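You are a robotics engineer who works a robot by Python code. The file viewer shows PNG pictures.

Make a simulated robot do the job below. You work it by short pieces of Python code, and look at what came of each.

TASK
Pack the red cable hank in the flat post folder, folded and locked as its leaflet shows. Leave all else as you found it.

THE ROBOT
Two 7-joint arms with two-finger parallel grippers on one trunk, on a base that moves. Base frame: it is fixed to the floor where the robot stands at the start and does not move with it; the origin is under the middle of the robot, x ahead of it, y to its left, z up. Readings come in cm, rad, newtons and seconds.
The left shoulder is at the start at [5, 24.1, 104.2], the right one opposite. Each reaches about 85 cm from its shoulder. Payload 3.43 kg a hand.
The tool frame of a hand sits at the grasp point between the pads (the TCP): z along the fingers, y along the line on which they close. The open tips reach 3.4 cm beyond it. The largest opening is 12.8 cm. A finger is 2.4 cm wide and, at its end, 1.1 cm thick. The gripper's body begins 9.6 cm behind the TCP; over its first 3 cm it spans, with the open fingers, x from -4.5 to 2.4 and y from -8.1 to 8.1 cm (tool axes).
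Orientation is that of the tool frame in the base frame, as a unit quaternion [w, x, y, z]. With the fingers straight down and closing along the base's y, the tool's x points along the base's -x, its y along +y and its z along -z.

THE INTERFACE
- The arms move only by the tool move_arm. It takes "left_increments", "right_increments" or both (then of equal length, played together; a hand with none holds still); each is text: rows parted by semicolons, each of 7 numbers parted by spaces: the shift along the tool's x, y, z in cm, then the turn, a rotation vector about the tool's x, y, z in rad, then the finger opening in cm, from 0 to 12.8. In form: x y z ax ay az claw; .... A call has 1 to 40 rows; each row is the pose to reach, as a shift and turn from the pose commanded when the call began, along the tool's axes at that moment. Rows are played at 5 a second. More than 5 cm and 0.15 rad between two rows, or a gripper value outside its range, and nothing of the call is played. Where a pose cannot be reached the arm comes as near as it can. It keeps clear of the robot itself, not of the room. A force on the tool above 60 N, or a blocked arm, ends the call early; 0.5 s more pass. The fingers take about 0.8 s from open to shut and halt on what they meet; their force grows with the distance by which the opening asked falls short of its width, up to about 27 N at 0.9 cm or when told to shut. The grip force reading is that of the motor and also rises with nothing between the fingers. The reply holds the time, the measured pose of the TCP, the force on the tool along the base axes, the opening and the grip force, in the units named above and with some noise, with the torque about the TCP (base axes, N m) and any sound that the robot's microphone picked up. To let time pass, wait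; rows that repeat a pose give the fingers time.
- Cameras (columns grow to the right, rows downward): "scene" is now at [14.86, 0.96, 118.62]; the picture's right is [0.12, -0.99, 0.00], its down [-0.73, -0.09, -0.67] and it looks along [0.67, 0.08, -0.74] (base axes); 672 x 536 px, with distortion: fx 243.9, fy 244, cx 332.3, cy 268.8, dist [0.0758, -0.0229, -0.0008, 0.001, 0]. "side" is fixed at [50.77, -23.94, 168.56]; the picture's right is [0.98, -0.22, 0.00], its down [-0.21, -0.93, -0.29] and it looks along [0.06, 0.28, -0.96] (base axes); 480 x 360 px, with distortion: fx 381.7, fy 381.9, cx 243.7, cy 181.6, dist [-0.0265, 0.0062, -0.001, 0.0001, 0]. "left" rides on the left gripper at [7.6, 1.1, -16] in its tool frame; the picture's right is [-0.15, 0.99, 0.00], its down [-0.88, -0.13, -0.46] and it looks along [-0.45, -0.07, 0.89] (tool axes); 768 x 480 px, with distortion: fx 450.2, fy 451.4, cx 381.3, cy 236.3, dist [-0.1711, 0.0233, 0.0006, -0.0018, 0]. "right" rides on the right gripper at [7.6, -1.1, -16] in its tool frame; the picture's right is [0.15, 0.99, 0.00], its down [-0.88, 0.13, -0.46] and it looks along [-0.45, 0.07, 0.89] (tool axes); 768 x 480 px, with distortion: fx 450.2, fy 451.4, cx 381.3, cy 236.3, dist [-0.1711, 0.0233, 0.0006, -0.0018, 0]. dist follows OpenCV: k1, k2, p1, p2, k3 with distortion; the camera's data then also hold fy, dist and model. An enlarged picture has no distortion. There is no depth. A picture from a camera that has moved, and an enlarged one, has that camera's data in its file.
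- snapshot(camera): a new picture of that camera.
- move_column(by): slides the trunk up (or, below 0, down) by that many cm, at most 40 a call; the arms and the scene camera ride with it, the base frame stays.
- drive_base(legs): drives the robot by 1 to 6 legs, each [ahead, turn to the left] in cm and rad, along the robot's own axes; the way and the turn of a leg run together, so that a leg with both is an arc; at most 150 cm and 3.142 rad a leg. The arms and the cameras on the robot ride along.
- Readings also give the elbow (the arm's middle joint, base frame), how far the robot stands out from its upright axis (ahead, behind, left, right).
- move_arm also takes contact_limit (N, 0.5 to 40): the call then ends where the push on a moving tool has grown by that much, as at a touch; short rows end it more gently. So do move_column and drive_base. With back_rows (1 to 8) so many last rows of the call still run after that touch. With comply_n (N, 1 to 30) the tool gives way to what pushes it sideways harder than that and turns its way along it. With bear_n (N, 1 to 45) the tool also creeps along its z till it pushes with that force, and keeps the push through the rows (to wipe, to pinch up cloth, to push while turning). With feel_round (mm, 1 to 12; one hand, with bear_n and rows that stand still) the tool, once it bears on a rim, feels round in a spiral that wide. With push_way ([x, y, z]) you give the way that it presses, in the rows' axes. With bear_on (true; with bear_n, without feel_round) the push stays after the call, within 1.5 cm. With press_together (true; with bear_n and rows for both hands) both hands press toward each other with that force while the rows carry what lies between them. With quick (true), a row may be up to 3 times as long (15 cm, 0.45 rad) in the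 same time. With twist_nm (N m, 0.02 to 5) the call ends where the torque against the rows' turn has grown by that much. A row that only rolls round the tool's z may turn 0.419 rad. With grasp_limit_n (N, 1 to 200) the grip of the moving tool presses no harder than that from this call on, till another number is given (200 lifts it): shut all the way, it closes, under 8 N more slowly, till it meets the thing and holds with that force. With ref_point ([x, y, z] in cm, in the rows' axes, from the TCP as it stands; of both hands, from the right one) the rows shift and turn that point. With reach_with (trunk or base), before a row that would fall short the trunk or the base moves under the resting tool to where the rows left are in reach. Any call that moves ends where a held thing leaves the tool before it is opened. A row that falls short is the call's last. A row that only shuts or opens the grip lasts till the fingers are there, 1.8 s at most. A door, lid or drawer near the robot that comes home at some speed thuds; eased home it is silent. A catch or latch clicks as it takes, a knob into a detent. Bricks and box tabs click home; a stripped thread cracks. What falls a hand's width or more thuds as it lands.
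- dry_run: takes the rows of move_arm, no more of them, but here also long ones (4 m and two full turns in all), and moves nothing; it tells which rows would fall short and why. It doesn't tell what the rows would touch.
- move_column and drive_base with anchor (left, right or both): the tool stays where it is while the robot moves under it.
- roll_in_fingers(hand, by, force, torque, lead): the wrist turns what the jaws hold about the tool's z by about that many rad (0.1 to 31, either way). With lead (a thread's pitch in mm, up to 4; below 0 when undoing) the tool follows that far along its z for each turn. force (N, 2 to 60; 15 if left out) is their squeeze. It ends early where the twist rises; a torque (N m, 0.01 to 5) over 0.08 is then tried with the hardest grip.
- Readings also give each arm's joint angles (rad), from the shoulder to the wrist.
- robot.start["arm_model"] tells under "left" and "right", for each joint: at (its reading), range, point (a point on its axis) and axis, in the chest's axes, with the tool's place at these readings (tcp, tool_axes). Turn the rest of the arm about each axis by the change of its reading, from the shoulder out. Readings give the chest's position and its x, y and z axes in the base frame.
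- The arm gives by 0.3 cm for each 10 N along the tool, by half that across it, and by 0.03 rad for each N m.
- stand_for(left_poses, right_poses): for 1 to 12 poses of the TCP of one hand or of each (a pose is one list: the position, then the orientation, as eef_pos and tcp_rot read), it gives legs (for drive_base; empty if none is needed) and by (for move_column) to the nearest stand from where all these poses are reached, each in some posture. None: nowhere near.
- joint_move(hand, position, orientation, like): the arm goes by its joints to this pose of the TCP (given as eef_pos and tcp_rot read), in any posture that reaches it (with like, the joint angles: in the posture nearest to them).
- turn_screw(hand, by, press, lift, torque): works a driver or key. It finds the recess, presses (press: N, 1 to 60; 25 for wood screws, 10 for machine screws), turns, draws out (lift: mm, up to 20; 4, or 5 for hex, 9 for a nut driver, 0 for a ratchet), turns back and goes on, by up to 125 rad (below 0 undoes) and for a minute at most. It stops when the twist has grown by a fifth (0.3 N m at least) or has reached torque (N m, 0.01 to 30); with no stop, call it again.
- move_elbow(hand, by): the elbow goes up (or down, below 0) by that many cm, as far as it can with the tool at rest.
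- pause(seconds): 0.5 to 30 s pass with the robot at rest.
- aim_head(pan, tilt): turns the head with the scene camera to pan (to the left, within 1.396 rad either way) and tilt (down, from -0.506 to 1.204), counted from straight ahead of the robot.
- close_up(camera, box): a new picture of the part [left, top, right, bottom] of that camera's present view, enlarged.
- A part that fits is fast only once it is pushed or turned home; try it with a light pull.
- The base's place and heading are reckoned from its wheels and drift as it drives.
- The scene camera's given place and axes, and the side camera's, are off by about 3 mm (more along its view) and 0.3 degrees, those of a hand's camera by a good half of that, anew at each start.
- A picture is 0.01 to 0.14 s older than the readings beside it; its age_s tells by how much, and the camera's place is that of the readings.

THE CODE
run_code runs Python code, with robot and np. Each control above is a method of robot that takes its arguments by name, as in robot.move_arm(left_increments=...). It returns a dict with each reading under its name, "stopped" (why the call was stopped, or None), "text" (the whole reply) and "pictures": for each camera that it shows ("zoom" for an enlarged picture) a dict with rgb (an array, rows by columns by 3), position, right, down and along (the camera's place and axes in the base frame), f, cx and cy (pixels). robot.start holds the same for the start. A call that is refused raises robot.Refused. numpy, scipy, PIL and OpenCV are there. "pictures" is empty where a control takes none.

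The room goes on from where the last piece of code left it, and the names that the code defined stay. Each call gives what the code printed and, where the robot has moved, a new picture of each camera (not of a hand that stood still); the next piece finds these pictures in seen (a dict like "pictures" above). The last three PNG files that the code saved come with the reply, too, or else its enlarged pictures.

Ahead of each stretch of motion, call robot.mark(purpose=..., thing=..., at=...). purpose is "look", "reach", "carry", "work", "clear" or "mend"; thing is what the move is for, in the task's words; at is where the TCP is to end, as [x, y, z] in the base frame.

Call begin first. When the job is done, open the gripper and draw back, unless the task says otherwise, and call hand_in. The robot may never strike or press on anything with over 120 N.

Request:
begin()

```text
The code runs in /workdir/runs/start0.
time_s: 0.0
left_eef_pos: [39.86, 18.71, 101.15]
left_tcp_rot: [0.001, -0.002, 1.0, 0.0]
left_contact_force: [0.0, 0.6, -0.5]
left_wrist_torque: [0.0, -0.02, -0.02]
left_gripper_width: 12.81
left_finger_force: 0.0
left_joint angles: [1.84, 0.723, -1.23, 1.812, -1.222, 2.011, -1.936]
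left_elbow: [28.45, 43.48, 111.34]
right_eef_pos: [35.08, -12.39, 104.47]
right_tcp_rot: [0.0, 0.001, 1.0, 0.0]
right_contact_force: [0.6, 0.7, 0.2]
right_wrist_torque: [0.03, 0.03, 0.04]
right_gripper_width: 12.79
right_finger_force: 0.2
right_joint angles: [1.927, 0.557, -1.185, 1.841, -1.08, 2.011, -1.682]
right_elbow: [30.05, -38.74, 114.44]
trunk travel left (down, up): [-21.3, 18.8]
robot x, y, heading: [-0.22, 0.27, -0.001]
stands out: [44.4, 28.0, 50.0, 45.6]
chest position: [-0.01, -0.05, 104.2]
chest axes: [[1.0, 0.0, 0.0], [0.0, 1.0, 0.0], [0.0, 0.0, 1.0]]
head pan, tilt: [0.12, 0.831]
at 0 s; pictures: scene, right, left, side
```

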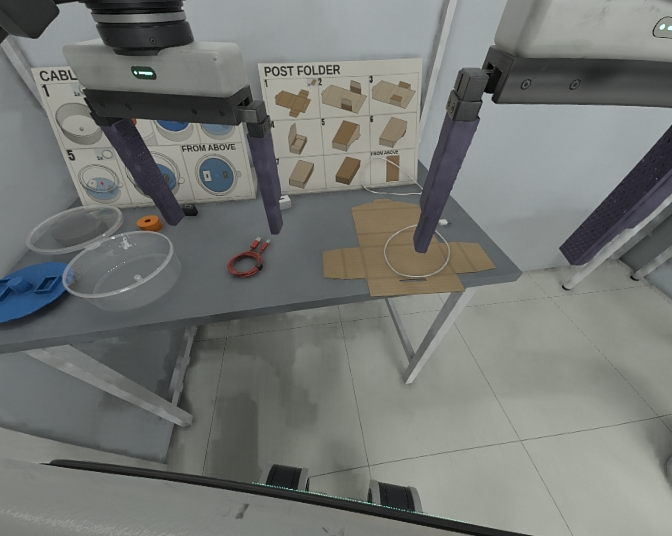

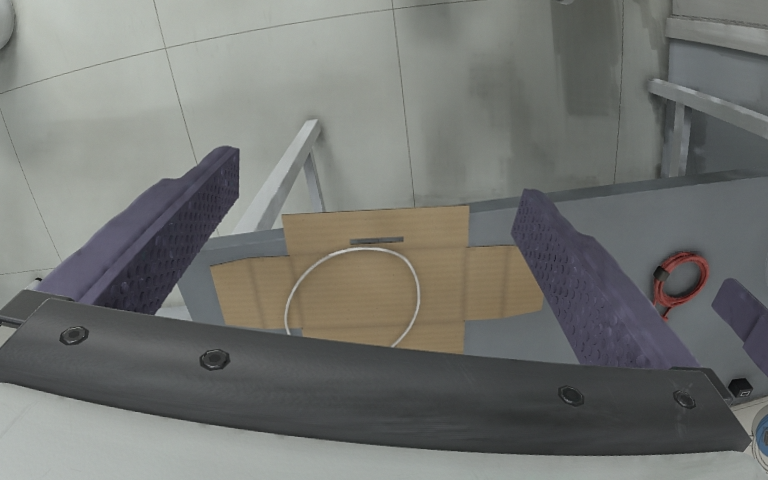

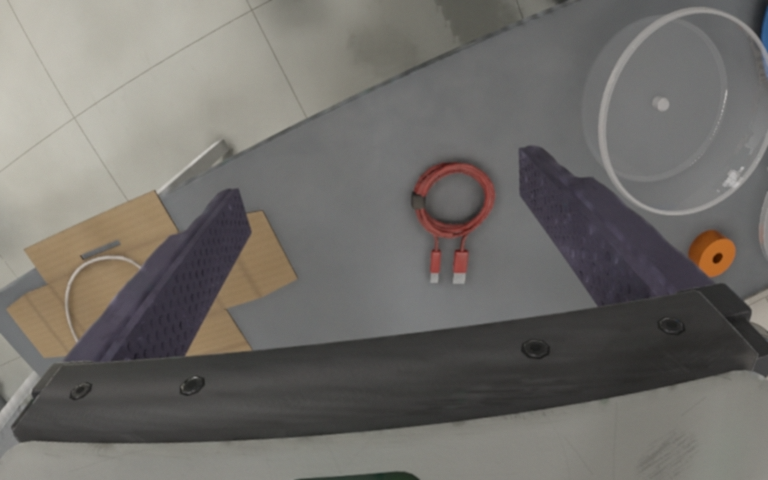

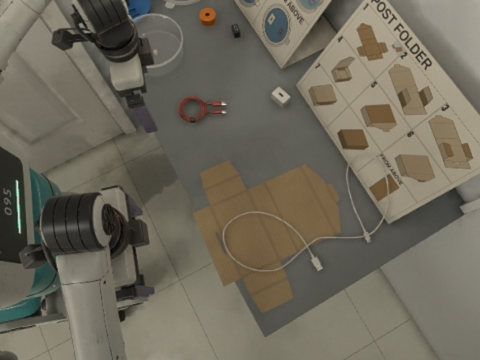

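```python
from PIL import Image
import cv2
def sv(p,name): Image.fromarray(p['rgb']).save(name)
r=robot.close_up(camera='scene',box=[255,52,430,198]); sv(r['pictures']['zoom'],'a.png'); print(r['text']); print({k:v for k,v in r['pictures']['zoom'].items() if k!='rgb'})
r=robot.close_up(camera='side',box=[290,0,480,225]); sv(r['pictures']['zoom'],'b.png')
r=robot.close_up(camera='side',box=[180,140,400,325]); sv(r['pictures']['zoom'],'c.png')
print(robot.start.keys()); print(robot.start['arm_model'])
```

```text
3.90 times; it has an f, cx and cy of its own
{'position': array([ 14.86,   0.96, 118.62]), 'right': array([ 0.1206, -0.9927,  0.    ]), 'down': array([-0.7325, -0.089 , -0.6749]), 'along': array([ 0.67  ,  0.0814, -0.7379]), 'f': 950.9, 'cx': 297.8, 'cy': 808.5, 'age_s': 0.021}
dict_keys(['stopped', 'text', 'time_s', 'left_eef_pos', 'left_tcp_rot', 'left_contact_force', 'left_wrist_torque', 'left_gripper_width', 'left_finger_force', 'left_joint angles', 'left_elbow', 'right_eef_pos', 'right_tcp_rot', 'right_contact_force', 'right_wrist_torque', 'right_gripper_width', 'right_finger_force', 'right_joint angles', 'right_elbow', 'trunk travel left (down, up)', 'robot x, y, heading', 'stands out', 'chest position', 'chest axes', 'head pan, tilt', 'pictures', 'arm_model'])
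{'left': {'at': [1.8387, 0.72204, -1.22993, 1.8113, -1.22208, 2.00992, -1.93627], 'range': [[-1.15192, 2.96706], [-0.40143, 2.56563], [-2.56563, 2.56563], [0.03491, 2.51327], [-2.86234, 2.86234], [-2.00713, 2.00713], [-3.00197, 3.00197]], 'point': [[5.0, 17.68, 0.0], [5.0, 24.12, 0.0], [11.73, 30.26, 1.85], [28.46, 43.19, 7.13], [33.23, 36.03, 11.84], [39.86, 18.8, 20.53], [39.86, 18.8, 15.03]], 'axis': [[0.0, -1.0, 0.0], [-0.2647, 0.0, 0.9643], [-0.7237, -0.6609, -0.1987], [0.4625, -0.2509, -0.8504], [-0.3251, 0.8444, -0.4259], [0.9333, 0.3592, -0.0002], [-0.0001, 0.0008, 1.0]], 'slides': [False, False, False, False, False, False, False], 'tcp': [39.86, 18.78, -3.07], 'tool_axes': [[-1.0, -0.0019, -0.0001], [-0.0019, 1.0, -0.0008], [0.0001, -0.0008, -1.0]]}, 'right': {'at': [1.92754, 0.55659, -1.1849, 1.8415, -1.08018, 2.00992, -1.6825], 'range': [[-1.15192, 2.96706], [-0.40143, 2.56563], [-2.56563, 2.56563], [0.03491, 2.51327], [-2.86234, 2.86234], [-2.00713, 2.00713], [-3.00197, 3.00197]], 'point': [[5.0, -17.67, 0.0], [5.0, -24.11, 0.0], [12.4, -29.03, 2.76], [30.32, -38.92, 10.24], [33.01, -30.88, 15.17], [35.1, -12.54, 23.85], [35.1, -12.54, 18.35]], 'axis': [[0.0, -1.0, 0.0], [0.3492, 0.0, -0.9371], [0.7956, -0.5283, 0.2965], [-0.5098, -0.3196, 0.7987], [0.1025, 0.8993, 0.4252], [-0.9936, 0.1129, 0.0008], [-0.0008, 0.0001, -1.0]], 'slides': [False, False, False, False, False, False, False], 'tcp': [35.08, -12.54, 0.25], 'tool_axes': [[-1.0, 0.0015, 0.0008], [0.0015, 1.0, 0.0001], [-0.0008, 0.0001, -1.0]]}}
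at 0 s; pictures: a.png, b.png, c.png
```

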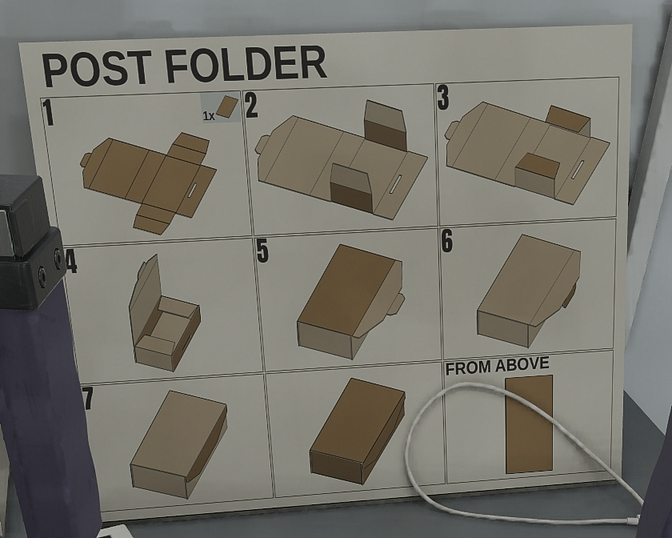

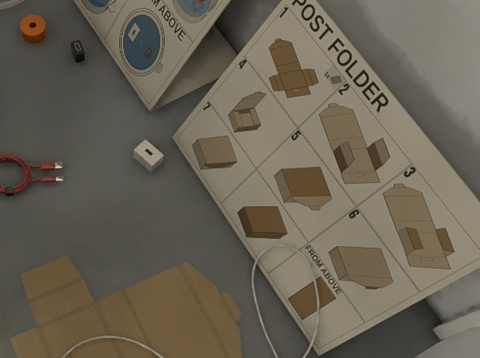

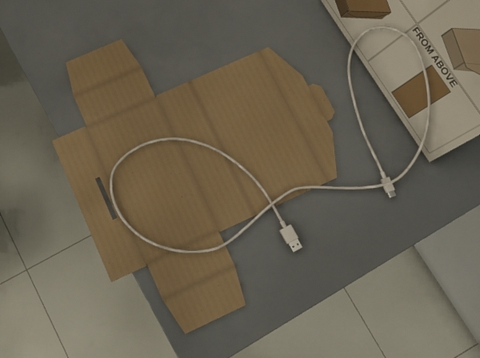

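```python
def zoom(cam,box,name=None):
    r=robot.close_up(camera=cam,box=box); p=r['pictures']['zoom']
    if name: sv(p,name)
    return p
zoom('scene',[262,72,372,120],'a.png'); zoom('scene',[270,112,372,194],'b.png'); zoom('scene',[320,72,424,156],'c.png')
```

```text
at 0 s; pictures: a.png, b.png, c.png
```

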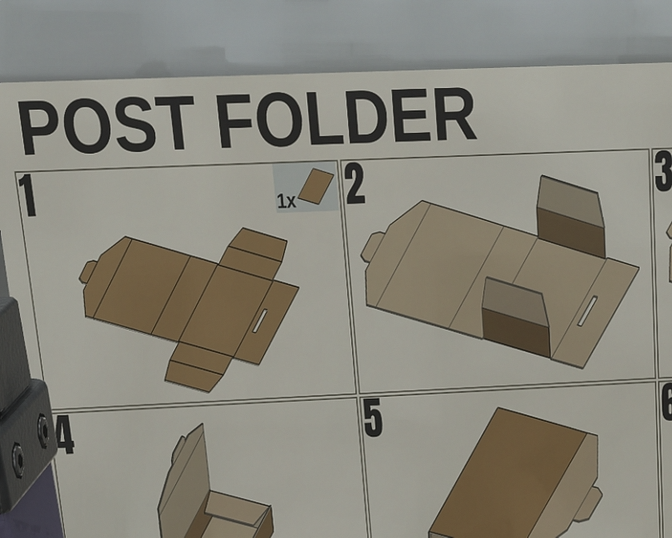

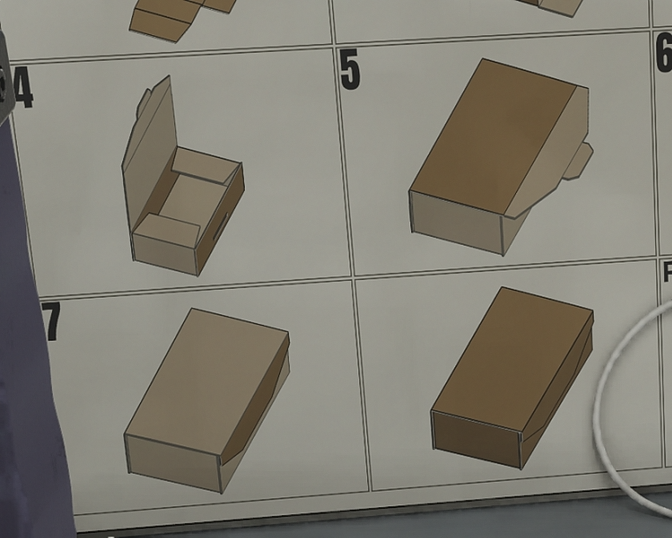

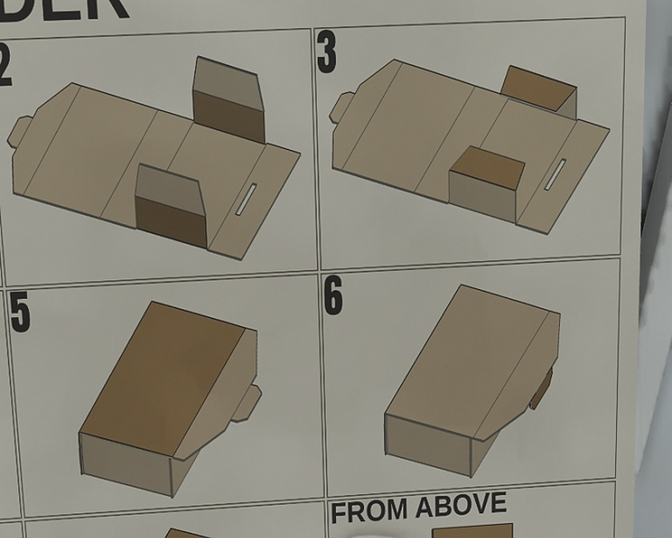

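```python
Z1=zoom('scene',[310,150,510,310],'a.png'); Z2=zoom('right',[190,140,560,370],'b.png'); Z3=zoom('side',[180,175,330,325],'c.png')
```

```text
at 0 s; pictures: a.png, b.png, c.png
```

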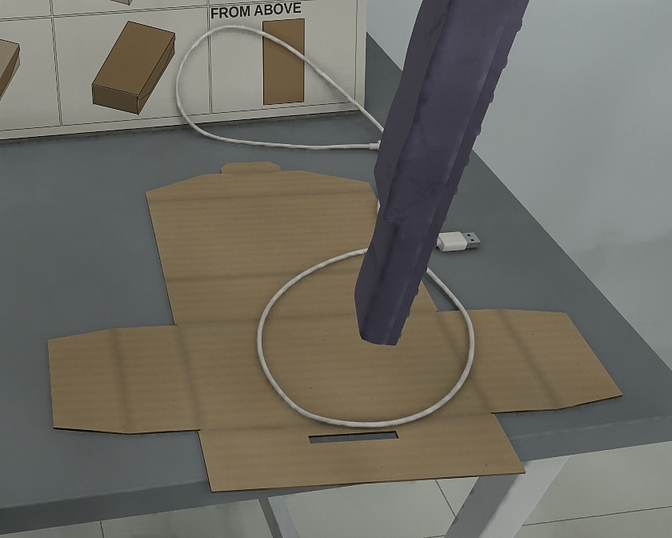

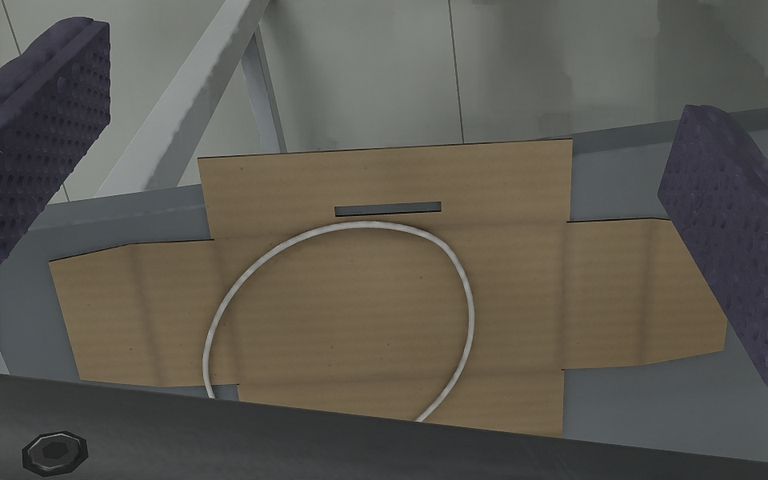

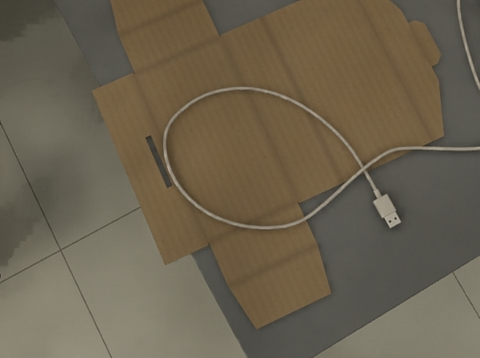

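```python
from scipy.spatial.transform import Rotation as Rot
np.set_printoptions(precision=2,suppress=True,linewidth=150)
def ray(p,u,v):
    if 'dist' in p and p['dist'] is not None:
        K=np.array([[p['f'],0,p['cx']],[0,p.get('fy',p['f']),p['cy']],[0,0,1.]])
        x,y=cv2.undistortPointsIter(np.array([[[u,v]]],float),K,np.array(p['dist'],float),None,None,(3,100,1e-9))[0,0]
    else:
        x=(u-p['cx'])/p['f']; y=(v-p['cy'])/p.get('fy',p['f'])
    d=np.array(p['along'])+x*np.array(p['right'])+y*np.array(p['down'])
    return np.array(p['position'],float),d/np.linalg.norm(d)
def onz(p,u,v,z):
    o,d=ray(p,u,v); return o+d*(z-o[2])/d[2]
def tri(*obs):
    A=np.zeros((3,3));b=np.zeros(3);rs=[]
    for p,u,v in obs:
        o,d=ray(p,u,v);M=np.eye(3)-np.outer(d,d);A+=M;b+=M@o;rs.append((o,M))
    X=np.linalg.solve(A,b)
    return X,[round(float(np.linalg.norm(M@(X-o))),2) for o,M in rs]
def proj(p,X):
    X=np.atleast_2d(np.array(X,float))-np.array(p['position'])
    c=np.stack([X@np.array(p['right']),X@np.array(p['down']),X@np.array(p['along'])],1)
    if 'dist' in p and p['dist'] is not None:
        K=np.array([[p['f'],0,p['cx']],[0,p.get('fy',p['f']),p['cy']],[0,0,1.]])
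        return cv2.projectPoints(c,np.zeros(3),np.zeros(3),K,np.array(p['dist'],float))[0][:,0]
    return np.stack([p['cx']+p['f']*c[:,0]/c[:,2],p['cy']+p.get('fy',p['f'])*c[:,1]/c[:,2]],1)
S0=robot.start['pictures']
print({k:v for k,v in S0['side'].items() if k!='rgb'})
print('front L',tri((Z1,211,491),(Z2,573,139),(Z3,92,90)))
print('front R',tri((Z1,524.5,472.5),(Z2,198,158),(Z3,164.5,264)))
print('R flap near',tri((Z1,622,395),(Z2,49,263),(Z3,257,328)))
print('R flap far',tri((Z1,567,313),(Z2,80,379),(Z3,331,293)))
print('slot L',tri((Z1,309.5,443),(Z2,440.5,202),(Z3,145.5,138)))
print('slot R',tri((Z1,398.5,438),(Z2,334.5,207),(Z3,166.5,187)))
print('notch L near',tri((Z1,199,430),(Z2,567,222),(Z3,133,74)))
print('notch L far',tri((Z1,174,325),(Z2,562,369),(Z3,219,36)))
```

```text
{'position': array([ 50.77, -23.94, 168.56]), 'right': array([ 0.98, -0.22,  0.  ]), 'down': array([-0.21, -0.93, -0.29]), 'along': array([ 0.06,  0.28, -0.96]), 'f': 381.7, 'cx': 243.7, 'cy': 181.6, 'fy': 381.9, 'dist': array([-0.03,  0.01, -0.  ,  0.  ,  0.  ]), 'model': 'radial', 'age_s': 0.079}
front L (array([43.25, -2.89, 80.5 ]), [0.05, 0.1, 0.14])
front R (array([ 46.83, -20.78,  80.52]), [0.08, 0.16, 0.19])
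R flap near (array([ 53.92, -28.22,  80.52]), [0.16, 0.15, 0.21])
R flap far (array([ 61.31, -26.75,  80.62]), [0.18, 0.1, 0.23])
slot L (array([47.5 , -8.68, 80.5 ]), [0.02, 0.09, 0.08])
slot R (array([ 48.49, -13.87,  80.62]), [0.09, 0.14, 0.19])
notch L near (array([47.59, -2.16, 80.65]), [0.03, 0.1, 0.08])
notch L far (array([56.79, -0.23, 80.55]), [0.02, 0.11, 0.11])
at 0 s; pictures: none, as the robot has not moved
```

```python
def rect(p,z,x0,x1,y0,y1,s,grid=5,O=np.zeros(2),ang=0.):
    # picture: up=+x, left=+y  (frame at O turned by ang)
    H=int((x1-x0)*s);W=int((y1-y0)*s)
    vv,uu=np.mgrid[0:H,0:W]
    xs=x1-vv/s; ys=y1-uu/s
    c,sn=np.cos(ang),np.sin(ang)
    P=np.stack([O[0]+c*xs-sn*ys,O[1]+sn*xs+c*ys,np.full(xs.shape,z)],-1).reshape(-1,3)
    uv=proj(p,P).reshape(H,W,2).astype(np.float32)
    im=cv2.remap(p['rgb'],uv[...,0],uv[...,1],cv2.INTER_CUBIC).copy()
    if grid:
        for x in np.arange(np.ceil(x0/grid)*grid,x1,grid):
            for y in np.arange(np.ceil(y0/grid)*grid,y1,grid):
                cv2.drawMarker(im,(int(round((y1-y)*s)),int(round((x1-x)*s))),(0,255,255),cv2.MARKER_CROSS,5,1)
            cv2.putText(im,'%g'%x,(2,int((x1-x)*s)+4),0,0.4,(255,255,0),1)
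        for y in np.arange(np.ceil(y0/grid)*grid,y1,grid):
            cv2.putText(im,'%g'%y,(int((y1-y)*s)-8,H-4),0,0.4,(255,255,0),1)
    return im
Zs=zoom('side',[140,40,440,340])
Image.fromarray(rect(Zs,80.5,30,100,-40,45,12)).save('a.png')
Zs2=zoom('side',[185,150,395,320])
Image.fromarray(rect(Zs2,80.55,38,92,-34,12,20)).save('b.png')
Image.fromarray(rect(Z1,80.55,38,92,-34,12,20)).save('c.png')
```

```text
at 0 s; pictures: a.png, b.png, c.png
```

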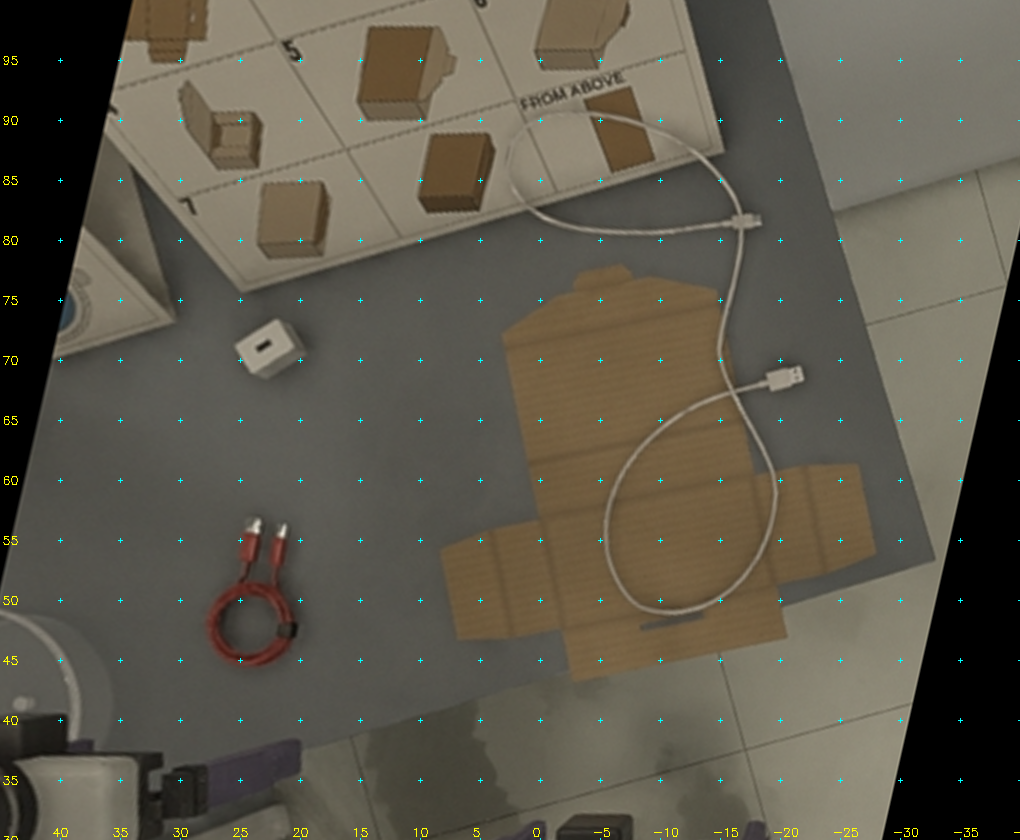

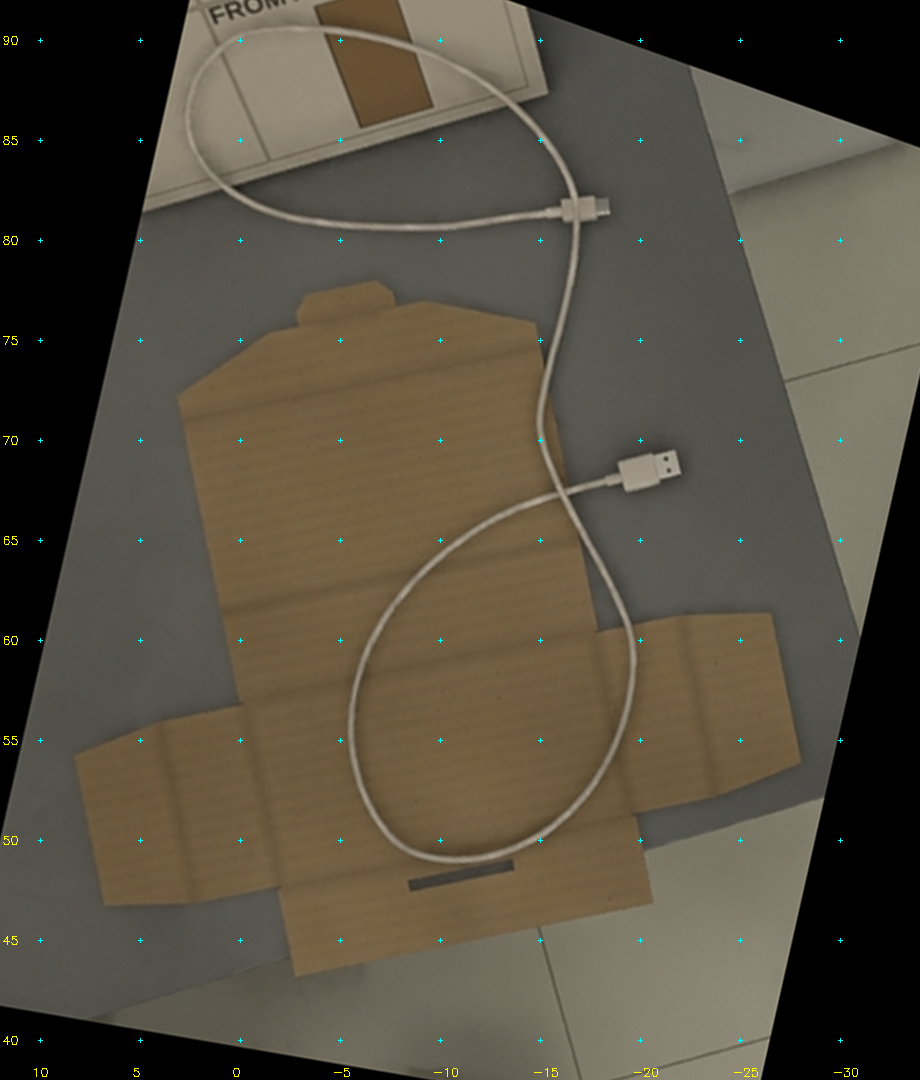

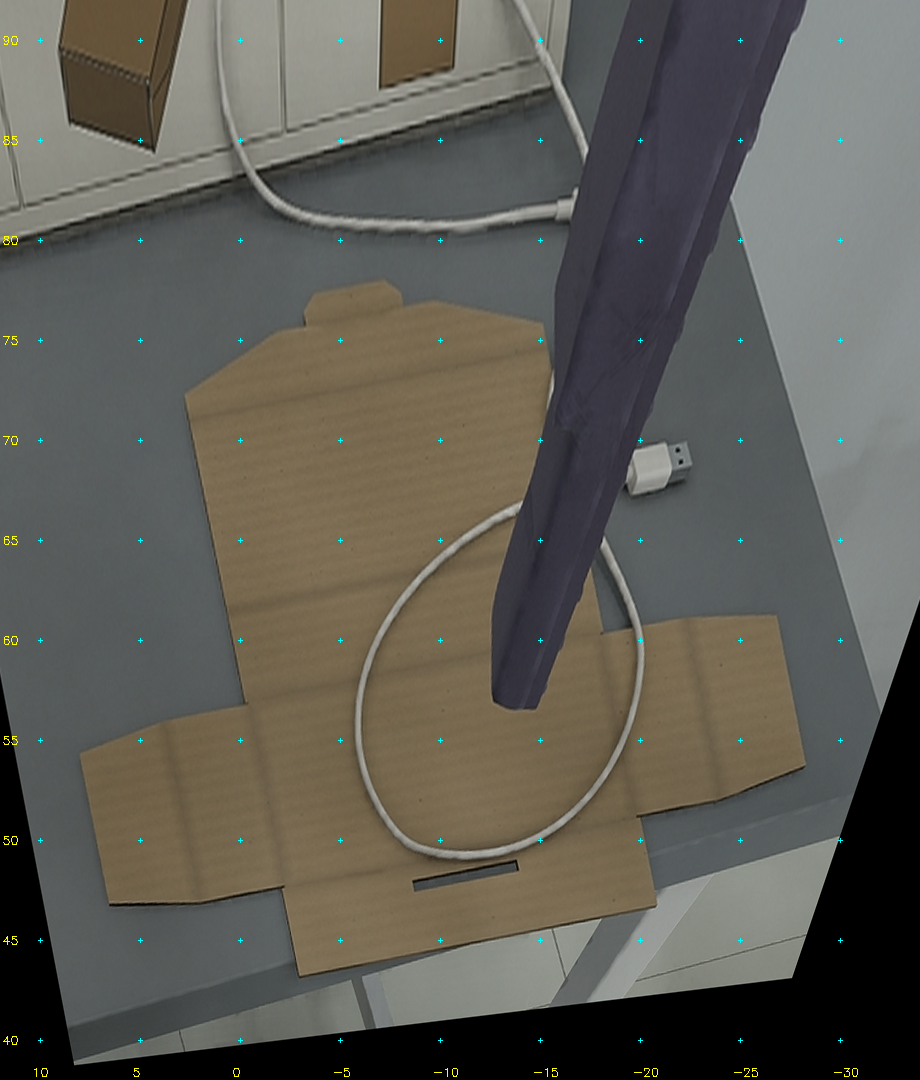

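```python
O0=np.array([54.05,-10.0]);A0=np.radians(11.4)
Image.fromarray(rect(Zs2,80.55,-12,26,-20,20,26,grid=2,O=O0,ang=A0)).save('a.png')
Image.fromarray(rect(Z1,80.55,-12,26,-20,20,26,grid=2,O=O0+[0,-0.25],ang=A0)).save('b.png')
Zh=zoom('left',[370,140,550,300],'c.png')
```

```text
at 0 s; pictures: a.png, b.png, c.png
```

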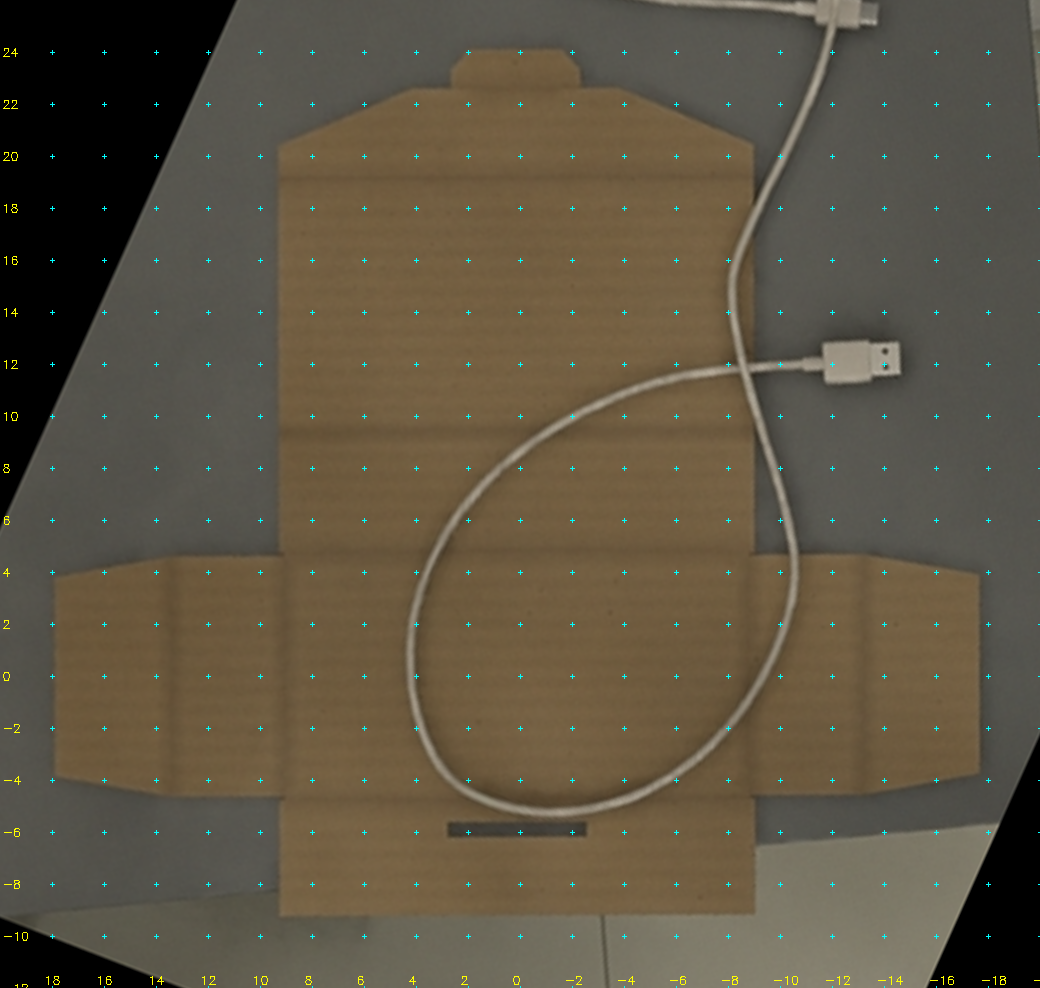

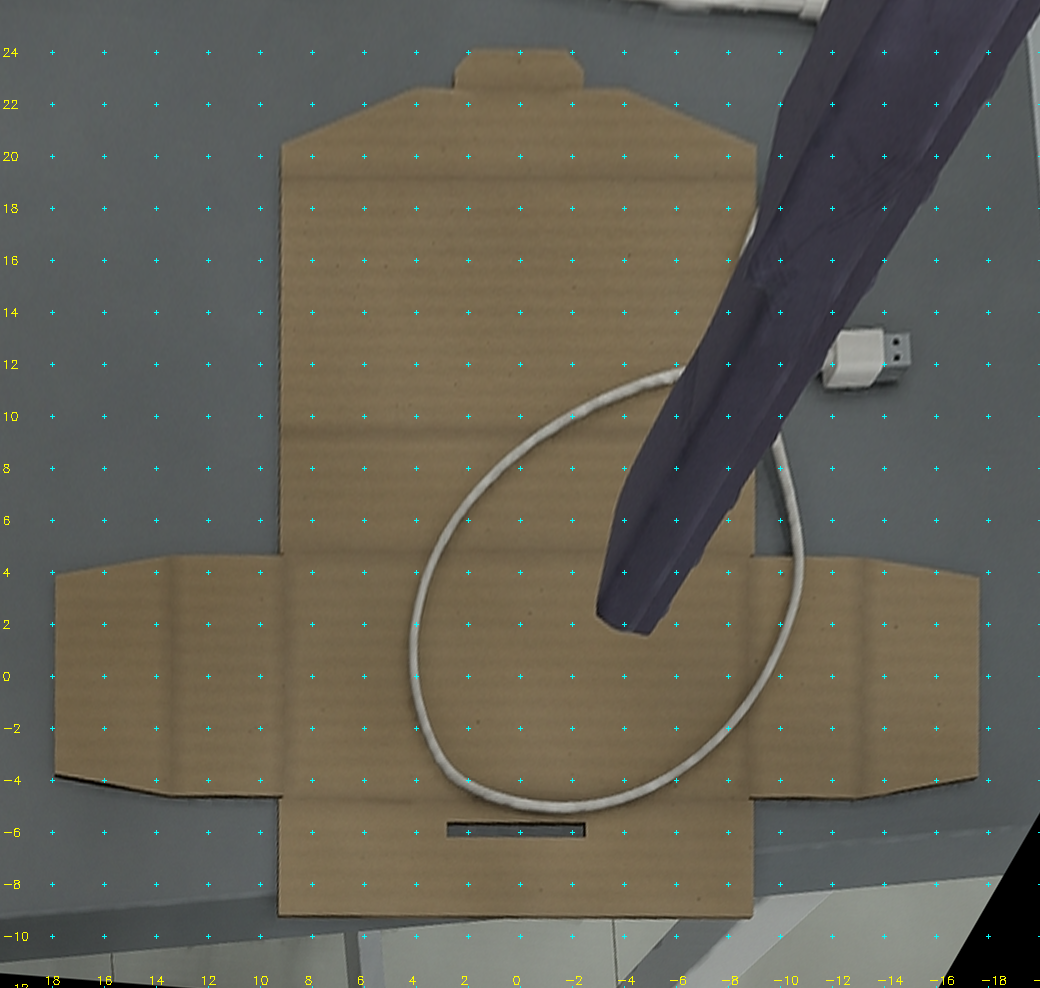

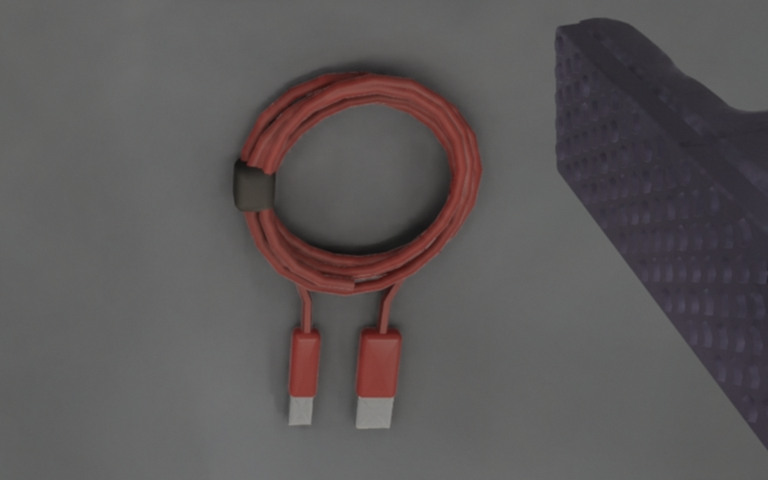

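```python
AT=np.radians(16.3)
Za=zoom('side',[100,0,400,225]); Zb=zoom('scene',[20,170,330,360])
Image.fromarray(rect(Za,80.4,36,82,-30,40,15,grid=5,ang=AT)).save('a.png')
Image.fromarray(rect(Zb,80.4,36,82,-30,40,15,grid=5,ang=AT)).save('b.png')
im1=rect(S0['side'],0,-60,90,-80,100,3,grid=20,ang=AT); im2=rect(S0['scene'],0,-60,90,-80,100,3,grid=20,ang=AT)
Image.fromarray(np.hstack([im1,im2])).save('c.png')
```

```text
at 0 s; pictures: a.png, b.png, c.png
```

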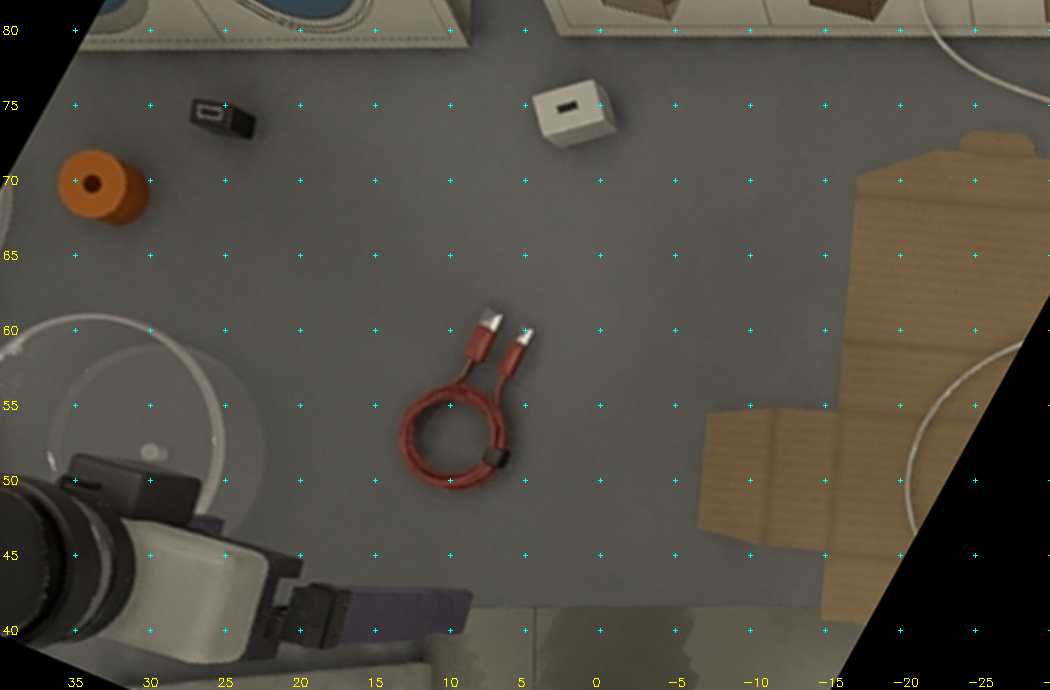

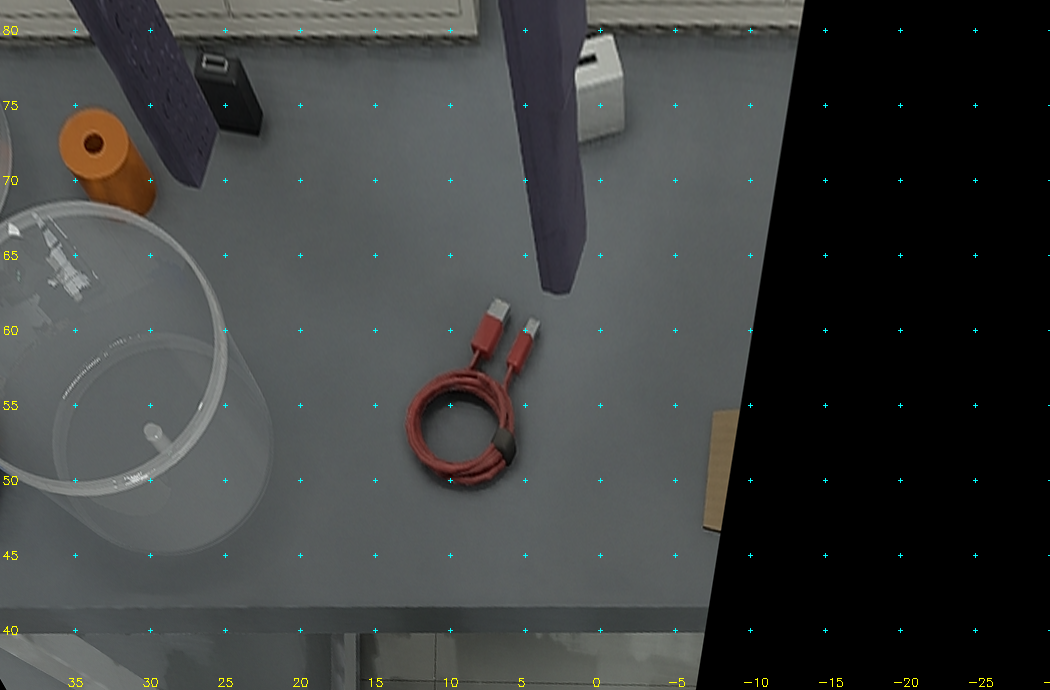

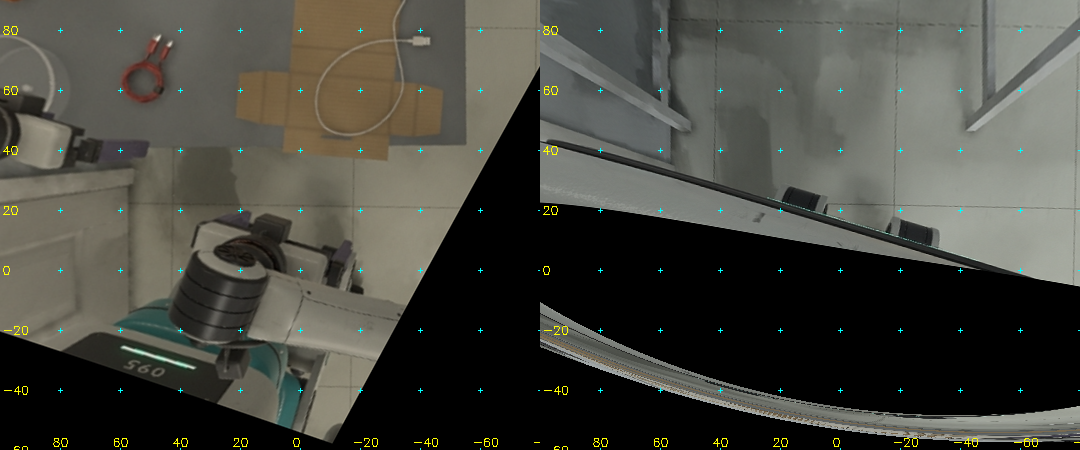

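```python
AT=np.radians(16.4)
RT=Rot.from_euler('z',AT).as_matrix()
def q2R(q): return Rot.from_quat([q[1],q[2],q[3],q[0]]).as_matrix()
def R2q(R):
    q=Rot.from_matrix(R).as_quat(); return [float(q[3]),float(q[0]),float(q[1]),float(q[2])]
AM=robot.start['arm_model']
def fk(h,q,allj=False):
    m=AM[h];R=np.eye(3);t=np.zeros(3);P=[];Ax=[]
    for i in range(7):
        a=np.array(m['axis'][i]);a=a/np.linalg.norm(a);p=np.array(m['point'][i])
        P.append(R@p+t);Ax.append(R@a)
        Ri=Rot.from_rotvec(a*(q[i]-m['at'][i])).as_matrix()
        t=R@(p-Ri@p)+t;R=R@Ri
    tcp=R@np.array(m['tcp'])+t;Rt=R@np.array(m['tool_axes']).T
    return (tcp,Rt,np.array(P),np.array(Ax)) if allj else (tcp,Rt)
def ik(h,p,R,q0,it=150,w=0.0):
    q=np.array(q0,float);rg=np.array(AM[h]['range'])
    for k in range(it):
        t,Rt,P,Ax=fk(h,q,True)
        e=np.r_[(p-t)/30,Rot.from_matrix(R@Rt.T).as_rotvec()]
        if np.linalg.norm(e)<1e-4 and (w==0 or k>40): break
        J=np.vstack([np.cross(Ax,t-P).T/30,Ax.T])
        W=np.ones(7)
        for _ in range(3):
            Jw=J*W
            Ji=Jw.T@np.linalg.inv(Jw@Jw.T+1e-3*np.eye(6))
            dq=Ji@e
            if w and k<40:
                x=(q-rg.mean(1))/(np.ptp(rg,axis=1)/2); dq+=(np.diag(W)-Ji@Jw)@(-w*x**5*W)
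            bad=((q<=rg[:,0]+1e-6)&(dq<0))|((q>=rg[:,1]-1e-6)&(dq>0))
            if not bad.any(): break
            W[bad]=0
        n=np.abs(dq).max(); dq*=min(1,0.3/max(n,1e-9))
        q=np.clip(q+dq,rg[:,0],rg[:,1])
    return q,float(np.linalg.norm(e)),P[3]
st=robot.start
def plane_view(p,o,a,b,ra,rb,s,grid=1):
    # picture of the plane o+a*i+b*j : right=a, up=b
    W=int((ra[1]-ra[0])*s);H=int((rb[1]-rb[0])*s)
    vv,uu=np.mgrid[0:H,0:W]
    P=np.array(o)+(ra[0]+uu/s)[...,None]*np.array(a)+(rb[1]-vv/s)[...,None]*np.array(b)
    uv=proj(p,P.reshape(-1,3)).reshape(H,W,2).astype(np.float32)
    im=cv2.remap(p['rgb'],uv[...,0],uv[...,1],cv2.INTER_CUBIC).copy()
    for i in np.arange(np.ceil(ra[0]/grid)*grid,ra[1],grid):
        cv2.putText(im,'%g'%i,(int((i-ra[0])*s)-6,H-3),0,0.35,(255,255,0),1)
        for j in np.arange(np.ceil(rb[0]/grid)*grid,rb[1],grid):
            cv2.drawMarker(im,(int(round((i-ra[0])*s)),int(round((rb[1]-j)*s))),(0,255,255),cv2.MARKER_CROSS,3,1)
    for j in np.arange(np.ceil(rb[0]/grid)*grid,rb[1],grid): cv2.putText(im,'%g'%j,(2,int((rb[1]-j)*s)+4),0,0.35,(255,255,0),1)
    return im
Zf=zoom('scene',[60,0,330,245],'a.png'); Zg=zoom('scene',[380,40,600,270],'b.png')
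im=plane_view(Zg,np.array(st['right_eef_pos'])+[-1.2,0,0],[0,-1,0],[0,0,1],(-11,-3),(-5,13),40)
im2=plane_view(Zf,np.array(st['left_eef_pos'])+[0,6.4,0],[1,0,0],[0,0,1],(-5,5),(-5,13),40)
im3=plane_view(Zf,np.array(st['left_eef_pos'])+[-1.2,0,0],[0,-1,0],[0,0,1],(3,11),(-5,13),40)
Image.fromarray(np.hstack([im,im2,im3])).save('c.png')
```

```text
at 0 s; pictures: a.png, b.png, c.png
```

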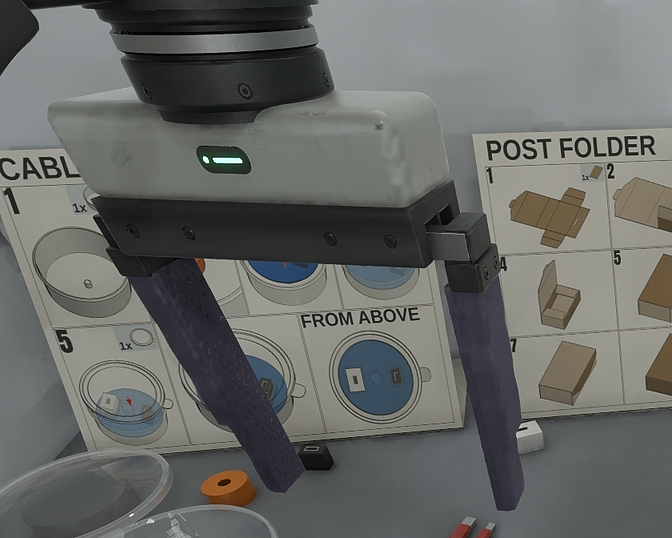

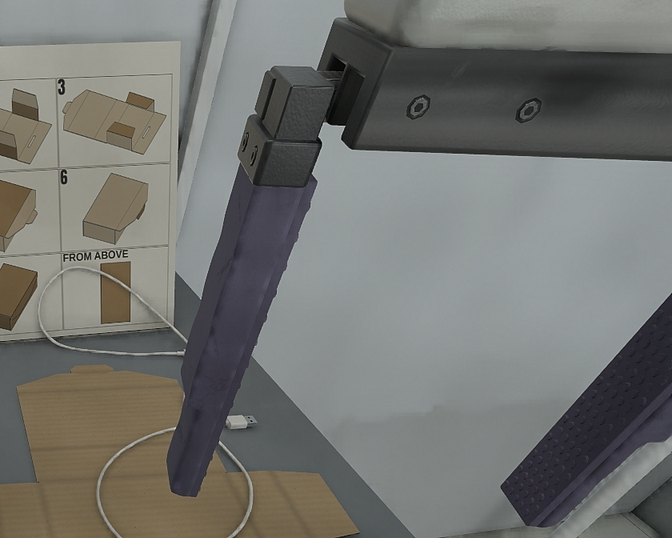

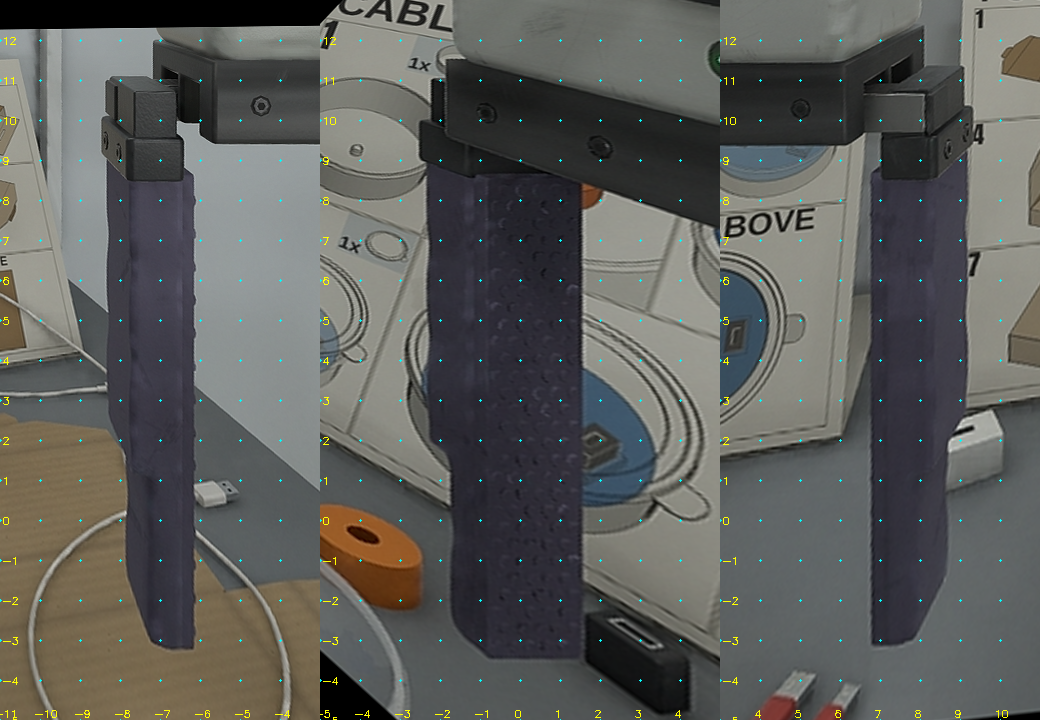

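```python
from scipy.interpolate import CubicSpline, PchipInterpolator
from scipy.spatial.transform import Slerp
D=np.radians
def Rz(a): return Rot.from_euler('z',a).as_matrix()
def Rax(ax,a): ax=np.array(ax,float); return Rot.from_rotvec(ax/np.linalg.norm(ax)*a).as_matrix()
RD=np.diag([-1.,1,-1])
def T(U,V,z): return RT@np.array([U,V,z],float)
def toT(p): return RT.T@np.array(p,float)
cmd={h:dict(p=np.array(st[h+'_eef_pos'],float),R=q2R(st[h+'_tcp_rot']),g=12.8) for h in('left','right')}
last=st
def sync(h,r=None):
    r=r or last; cmd[h]['p']=np.array(r[h+'_eef_pos'],float); cmd[h]['R']=q2R(r[h+'_tcp_rot'])
def tip2tcp(tip,R): return np.array(tip,float)-3.4*R[:,2]
def tip(h,r=None):
    r=r or last; return np.array(r[h+'_eef_pos'])+3.4*q2R(r[h+'_tcp_rot'])[:,2]
def rows(h,poses):
    c=cmd[h];out=[]
    for p,R,g in poses:
        d=c['R'].T@(p-c['p']);a=Rot.from_matrix(c['R'].T@R).as_rotvec()
        out.append(' '.join('%.4f'%x for x in (*d,*a,min(12.8,max(0,g)))))
    return '; '.join(out)
def path(h,wps,n=None,v=3.2,w=0.13,start=None):
    c=cmd[h];W=[start or (c['p'],c['R'],c['g'])]+list(wps)
    L=[max(np.linalg.norm(b[0]-a[0])/v,Rot.from_matrix(a[1].T@b[1]).magnitude()/w,0.3) for a,b in zip(W,W[1:])]
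    s=np.r_[0,np.cumsum(L)]
    n=n or int(np.ceil(s[-1]+2))
    vel=np.minimum(np.minimum(np.arange(1,n+1),np.arange(n,0,-1))/3,1); t=np.minimum(np.cumsum(vel)/vel.sum()*s[-1],s[-1])
    P=PchipInterpolator(s,np.array([x[0] for x in W]))(t)
    Rs=Slerp(s,Rot.from_matrix([x[1] for x in W]))(t).as_matrix()
    G=np.interp(t,s,[x[2] for x in W])
    return list(zip(P,Rs,G))
def both(wl,wr,**k):
    n=max(len(path('left',wl,**k)),len(path('right',wr,**k)))
    return dict(left=path('left',wl,n=n,**k),right=path('right',wr,n=n,**k))
def rep(r,hs=('left','right')):
    print('t',r['time_s'],'stopped:',r['stopped'])
    for h in hs:
        R=q2R(r[h+'_tcp_rot'])
        print(' ',h,'tipT',toT(tip(h,r)),'err',toT(np.array(r[h+'_eef_pos'])-cmd[h]['p']),'rerr',np.degrees(RT.T@Rot.from_matrix(R@cmd[h]['R'].T).as_rotvec()),'F',toT(r[h+'_contact_force']),'M',toT(r[h+'_wrist_torque']),'g',r[h+'_gripper_width'],r[h+'_finger_force'],'\n    q',np.array(r[h+'_joint angles']),'elbT',toT(r[h+'_elbow']))
    for l in r['text'].split('\n'):
        if not l.startswith(('left_','right_','time_s','chest','head pan','stands out','trunk travel','robot x')): print('  |',l)
def go(left=None,right=None,dry=False,**k):
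    global last
    a={h+'_increments':rows(h,P) for h,P in(('left',left),('right',right)) if P}
    if dry:
        r=robot.dry_run(**a); print(r['text']); return r
    r=robot.move_arm(**a,**k); last=r
    for h,P in(('left',left),('right',right)):
        if P:
            cmd[h].update(p=np.array(P[-1][0]),R=np.array(P[-1][1]),g=P[-1][2])
            if r['stopped']: sync(h,r)
    rep(r); return r
OF=np.array([54.05,-10.1,0]);AF=D(11.4)
def F(u,v,z): return OF+Rz(AF)@np.array([u,v,z],float)
RR0=Rz(AF-D(90))@RD; RL0=Rz(AF)@RD
wr=[(tip2tcp(F(-5.15,-1.5,85),RR0),RR0,2.6)]
wl=[(tip2tcp(F(2,19,89),RL0),RL0,4.5)]
mv=both(wl,wr); print(len(mv['left'])); go(**mv,dry=True)
mv2=both(wl+[(tip2tcp(F(2,14,80.5),RL0),RL0,4.5)],wr+[(tip2tcp(F(-4.5,-1.5,86),RR0),RR0,0)]); go(**mv2,dry=True);
```

```text
13
every row is in reach
every row is in reach
at 0 s; pictures: scene, side
```

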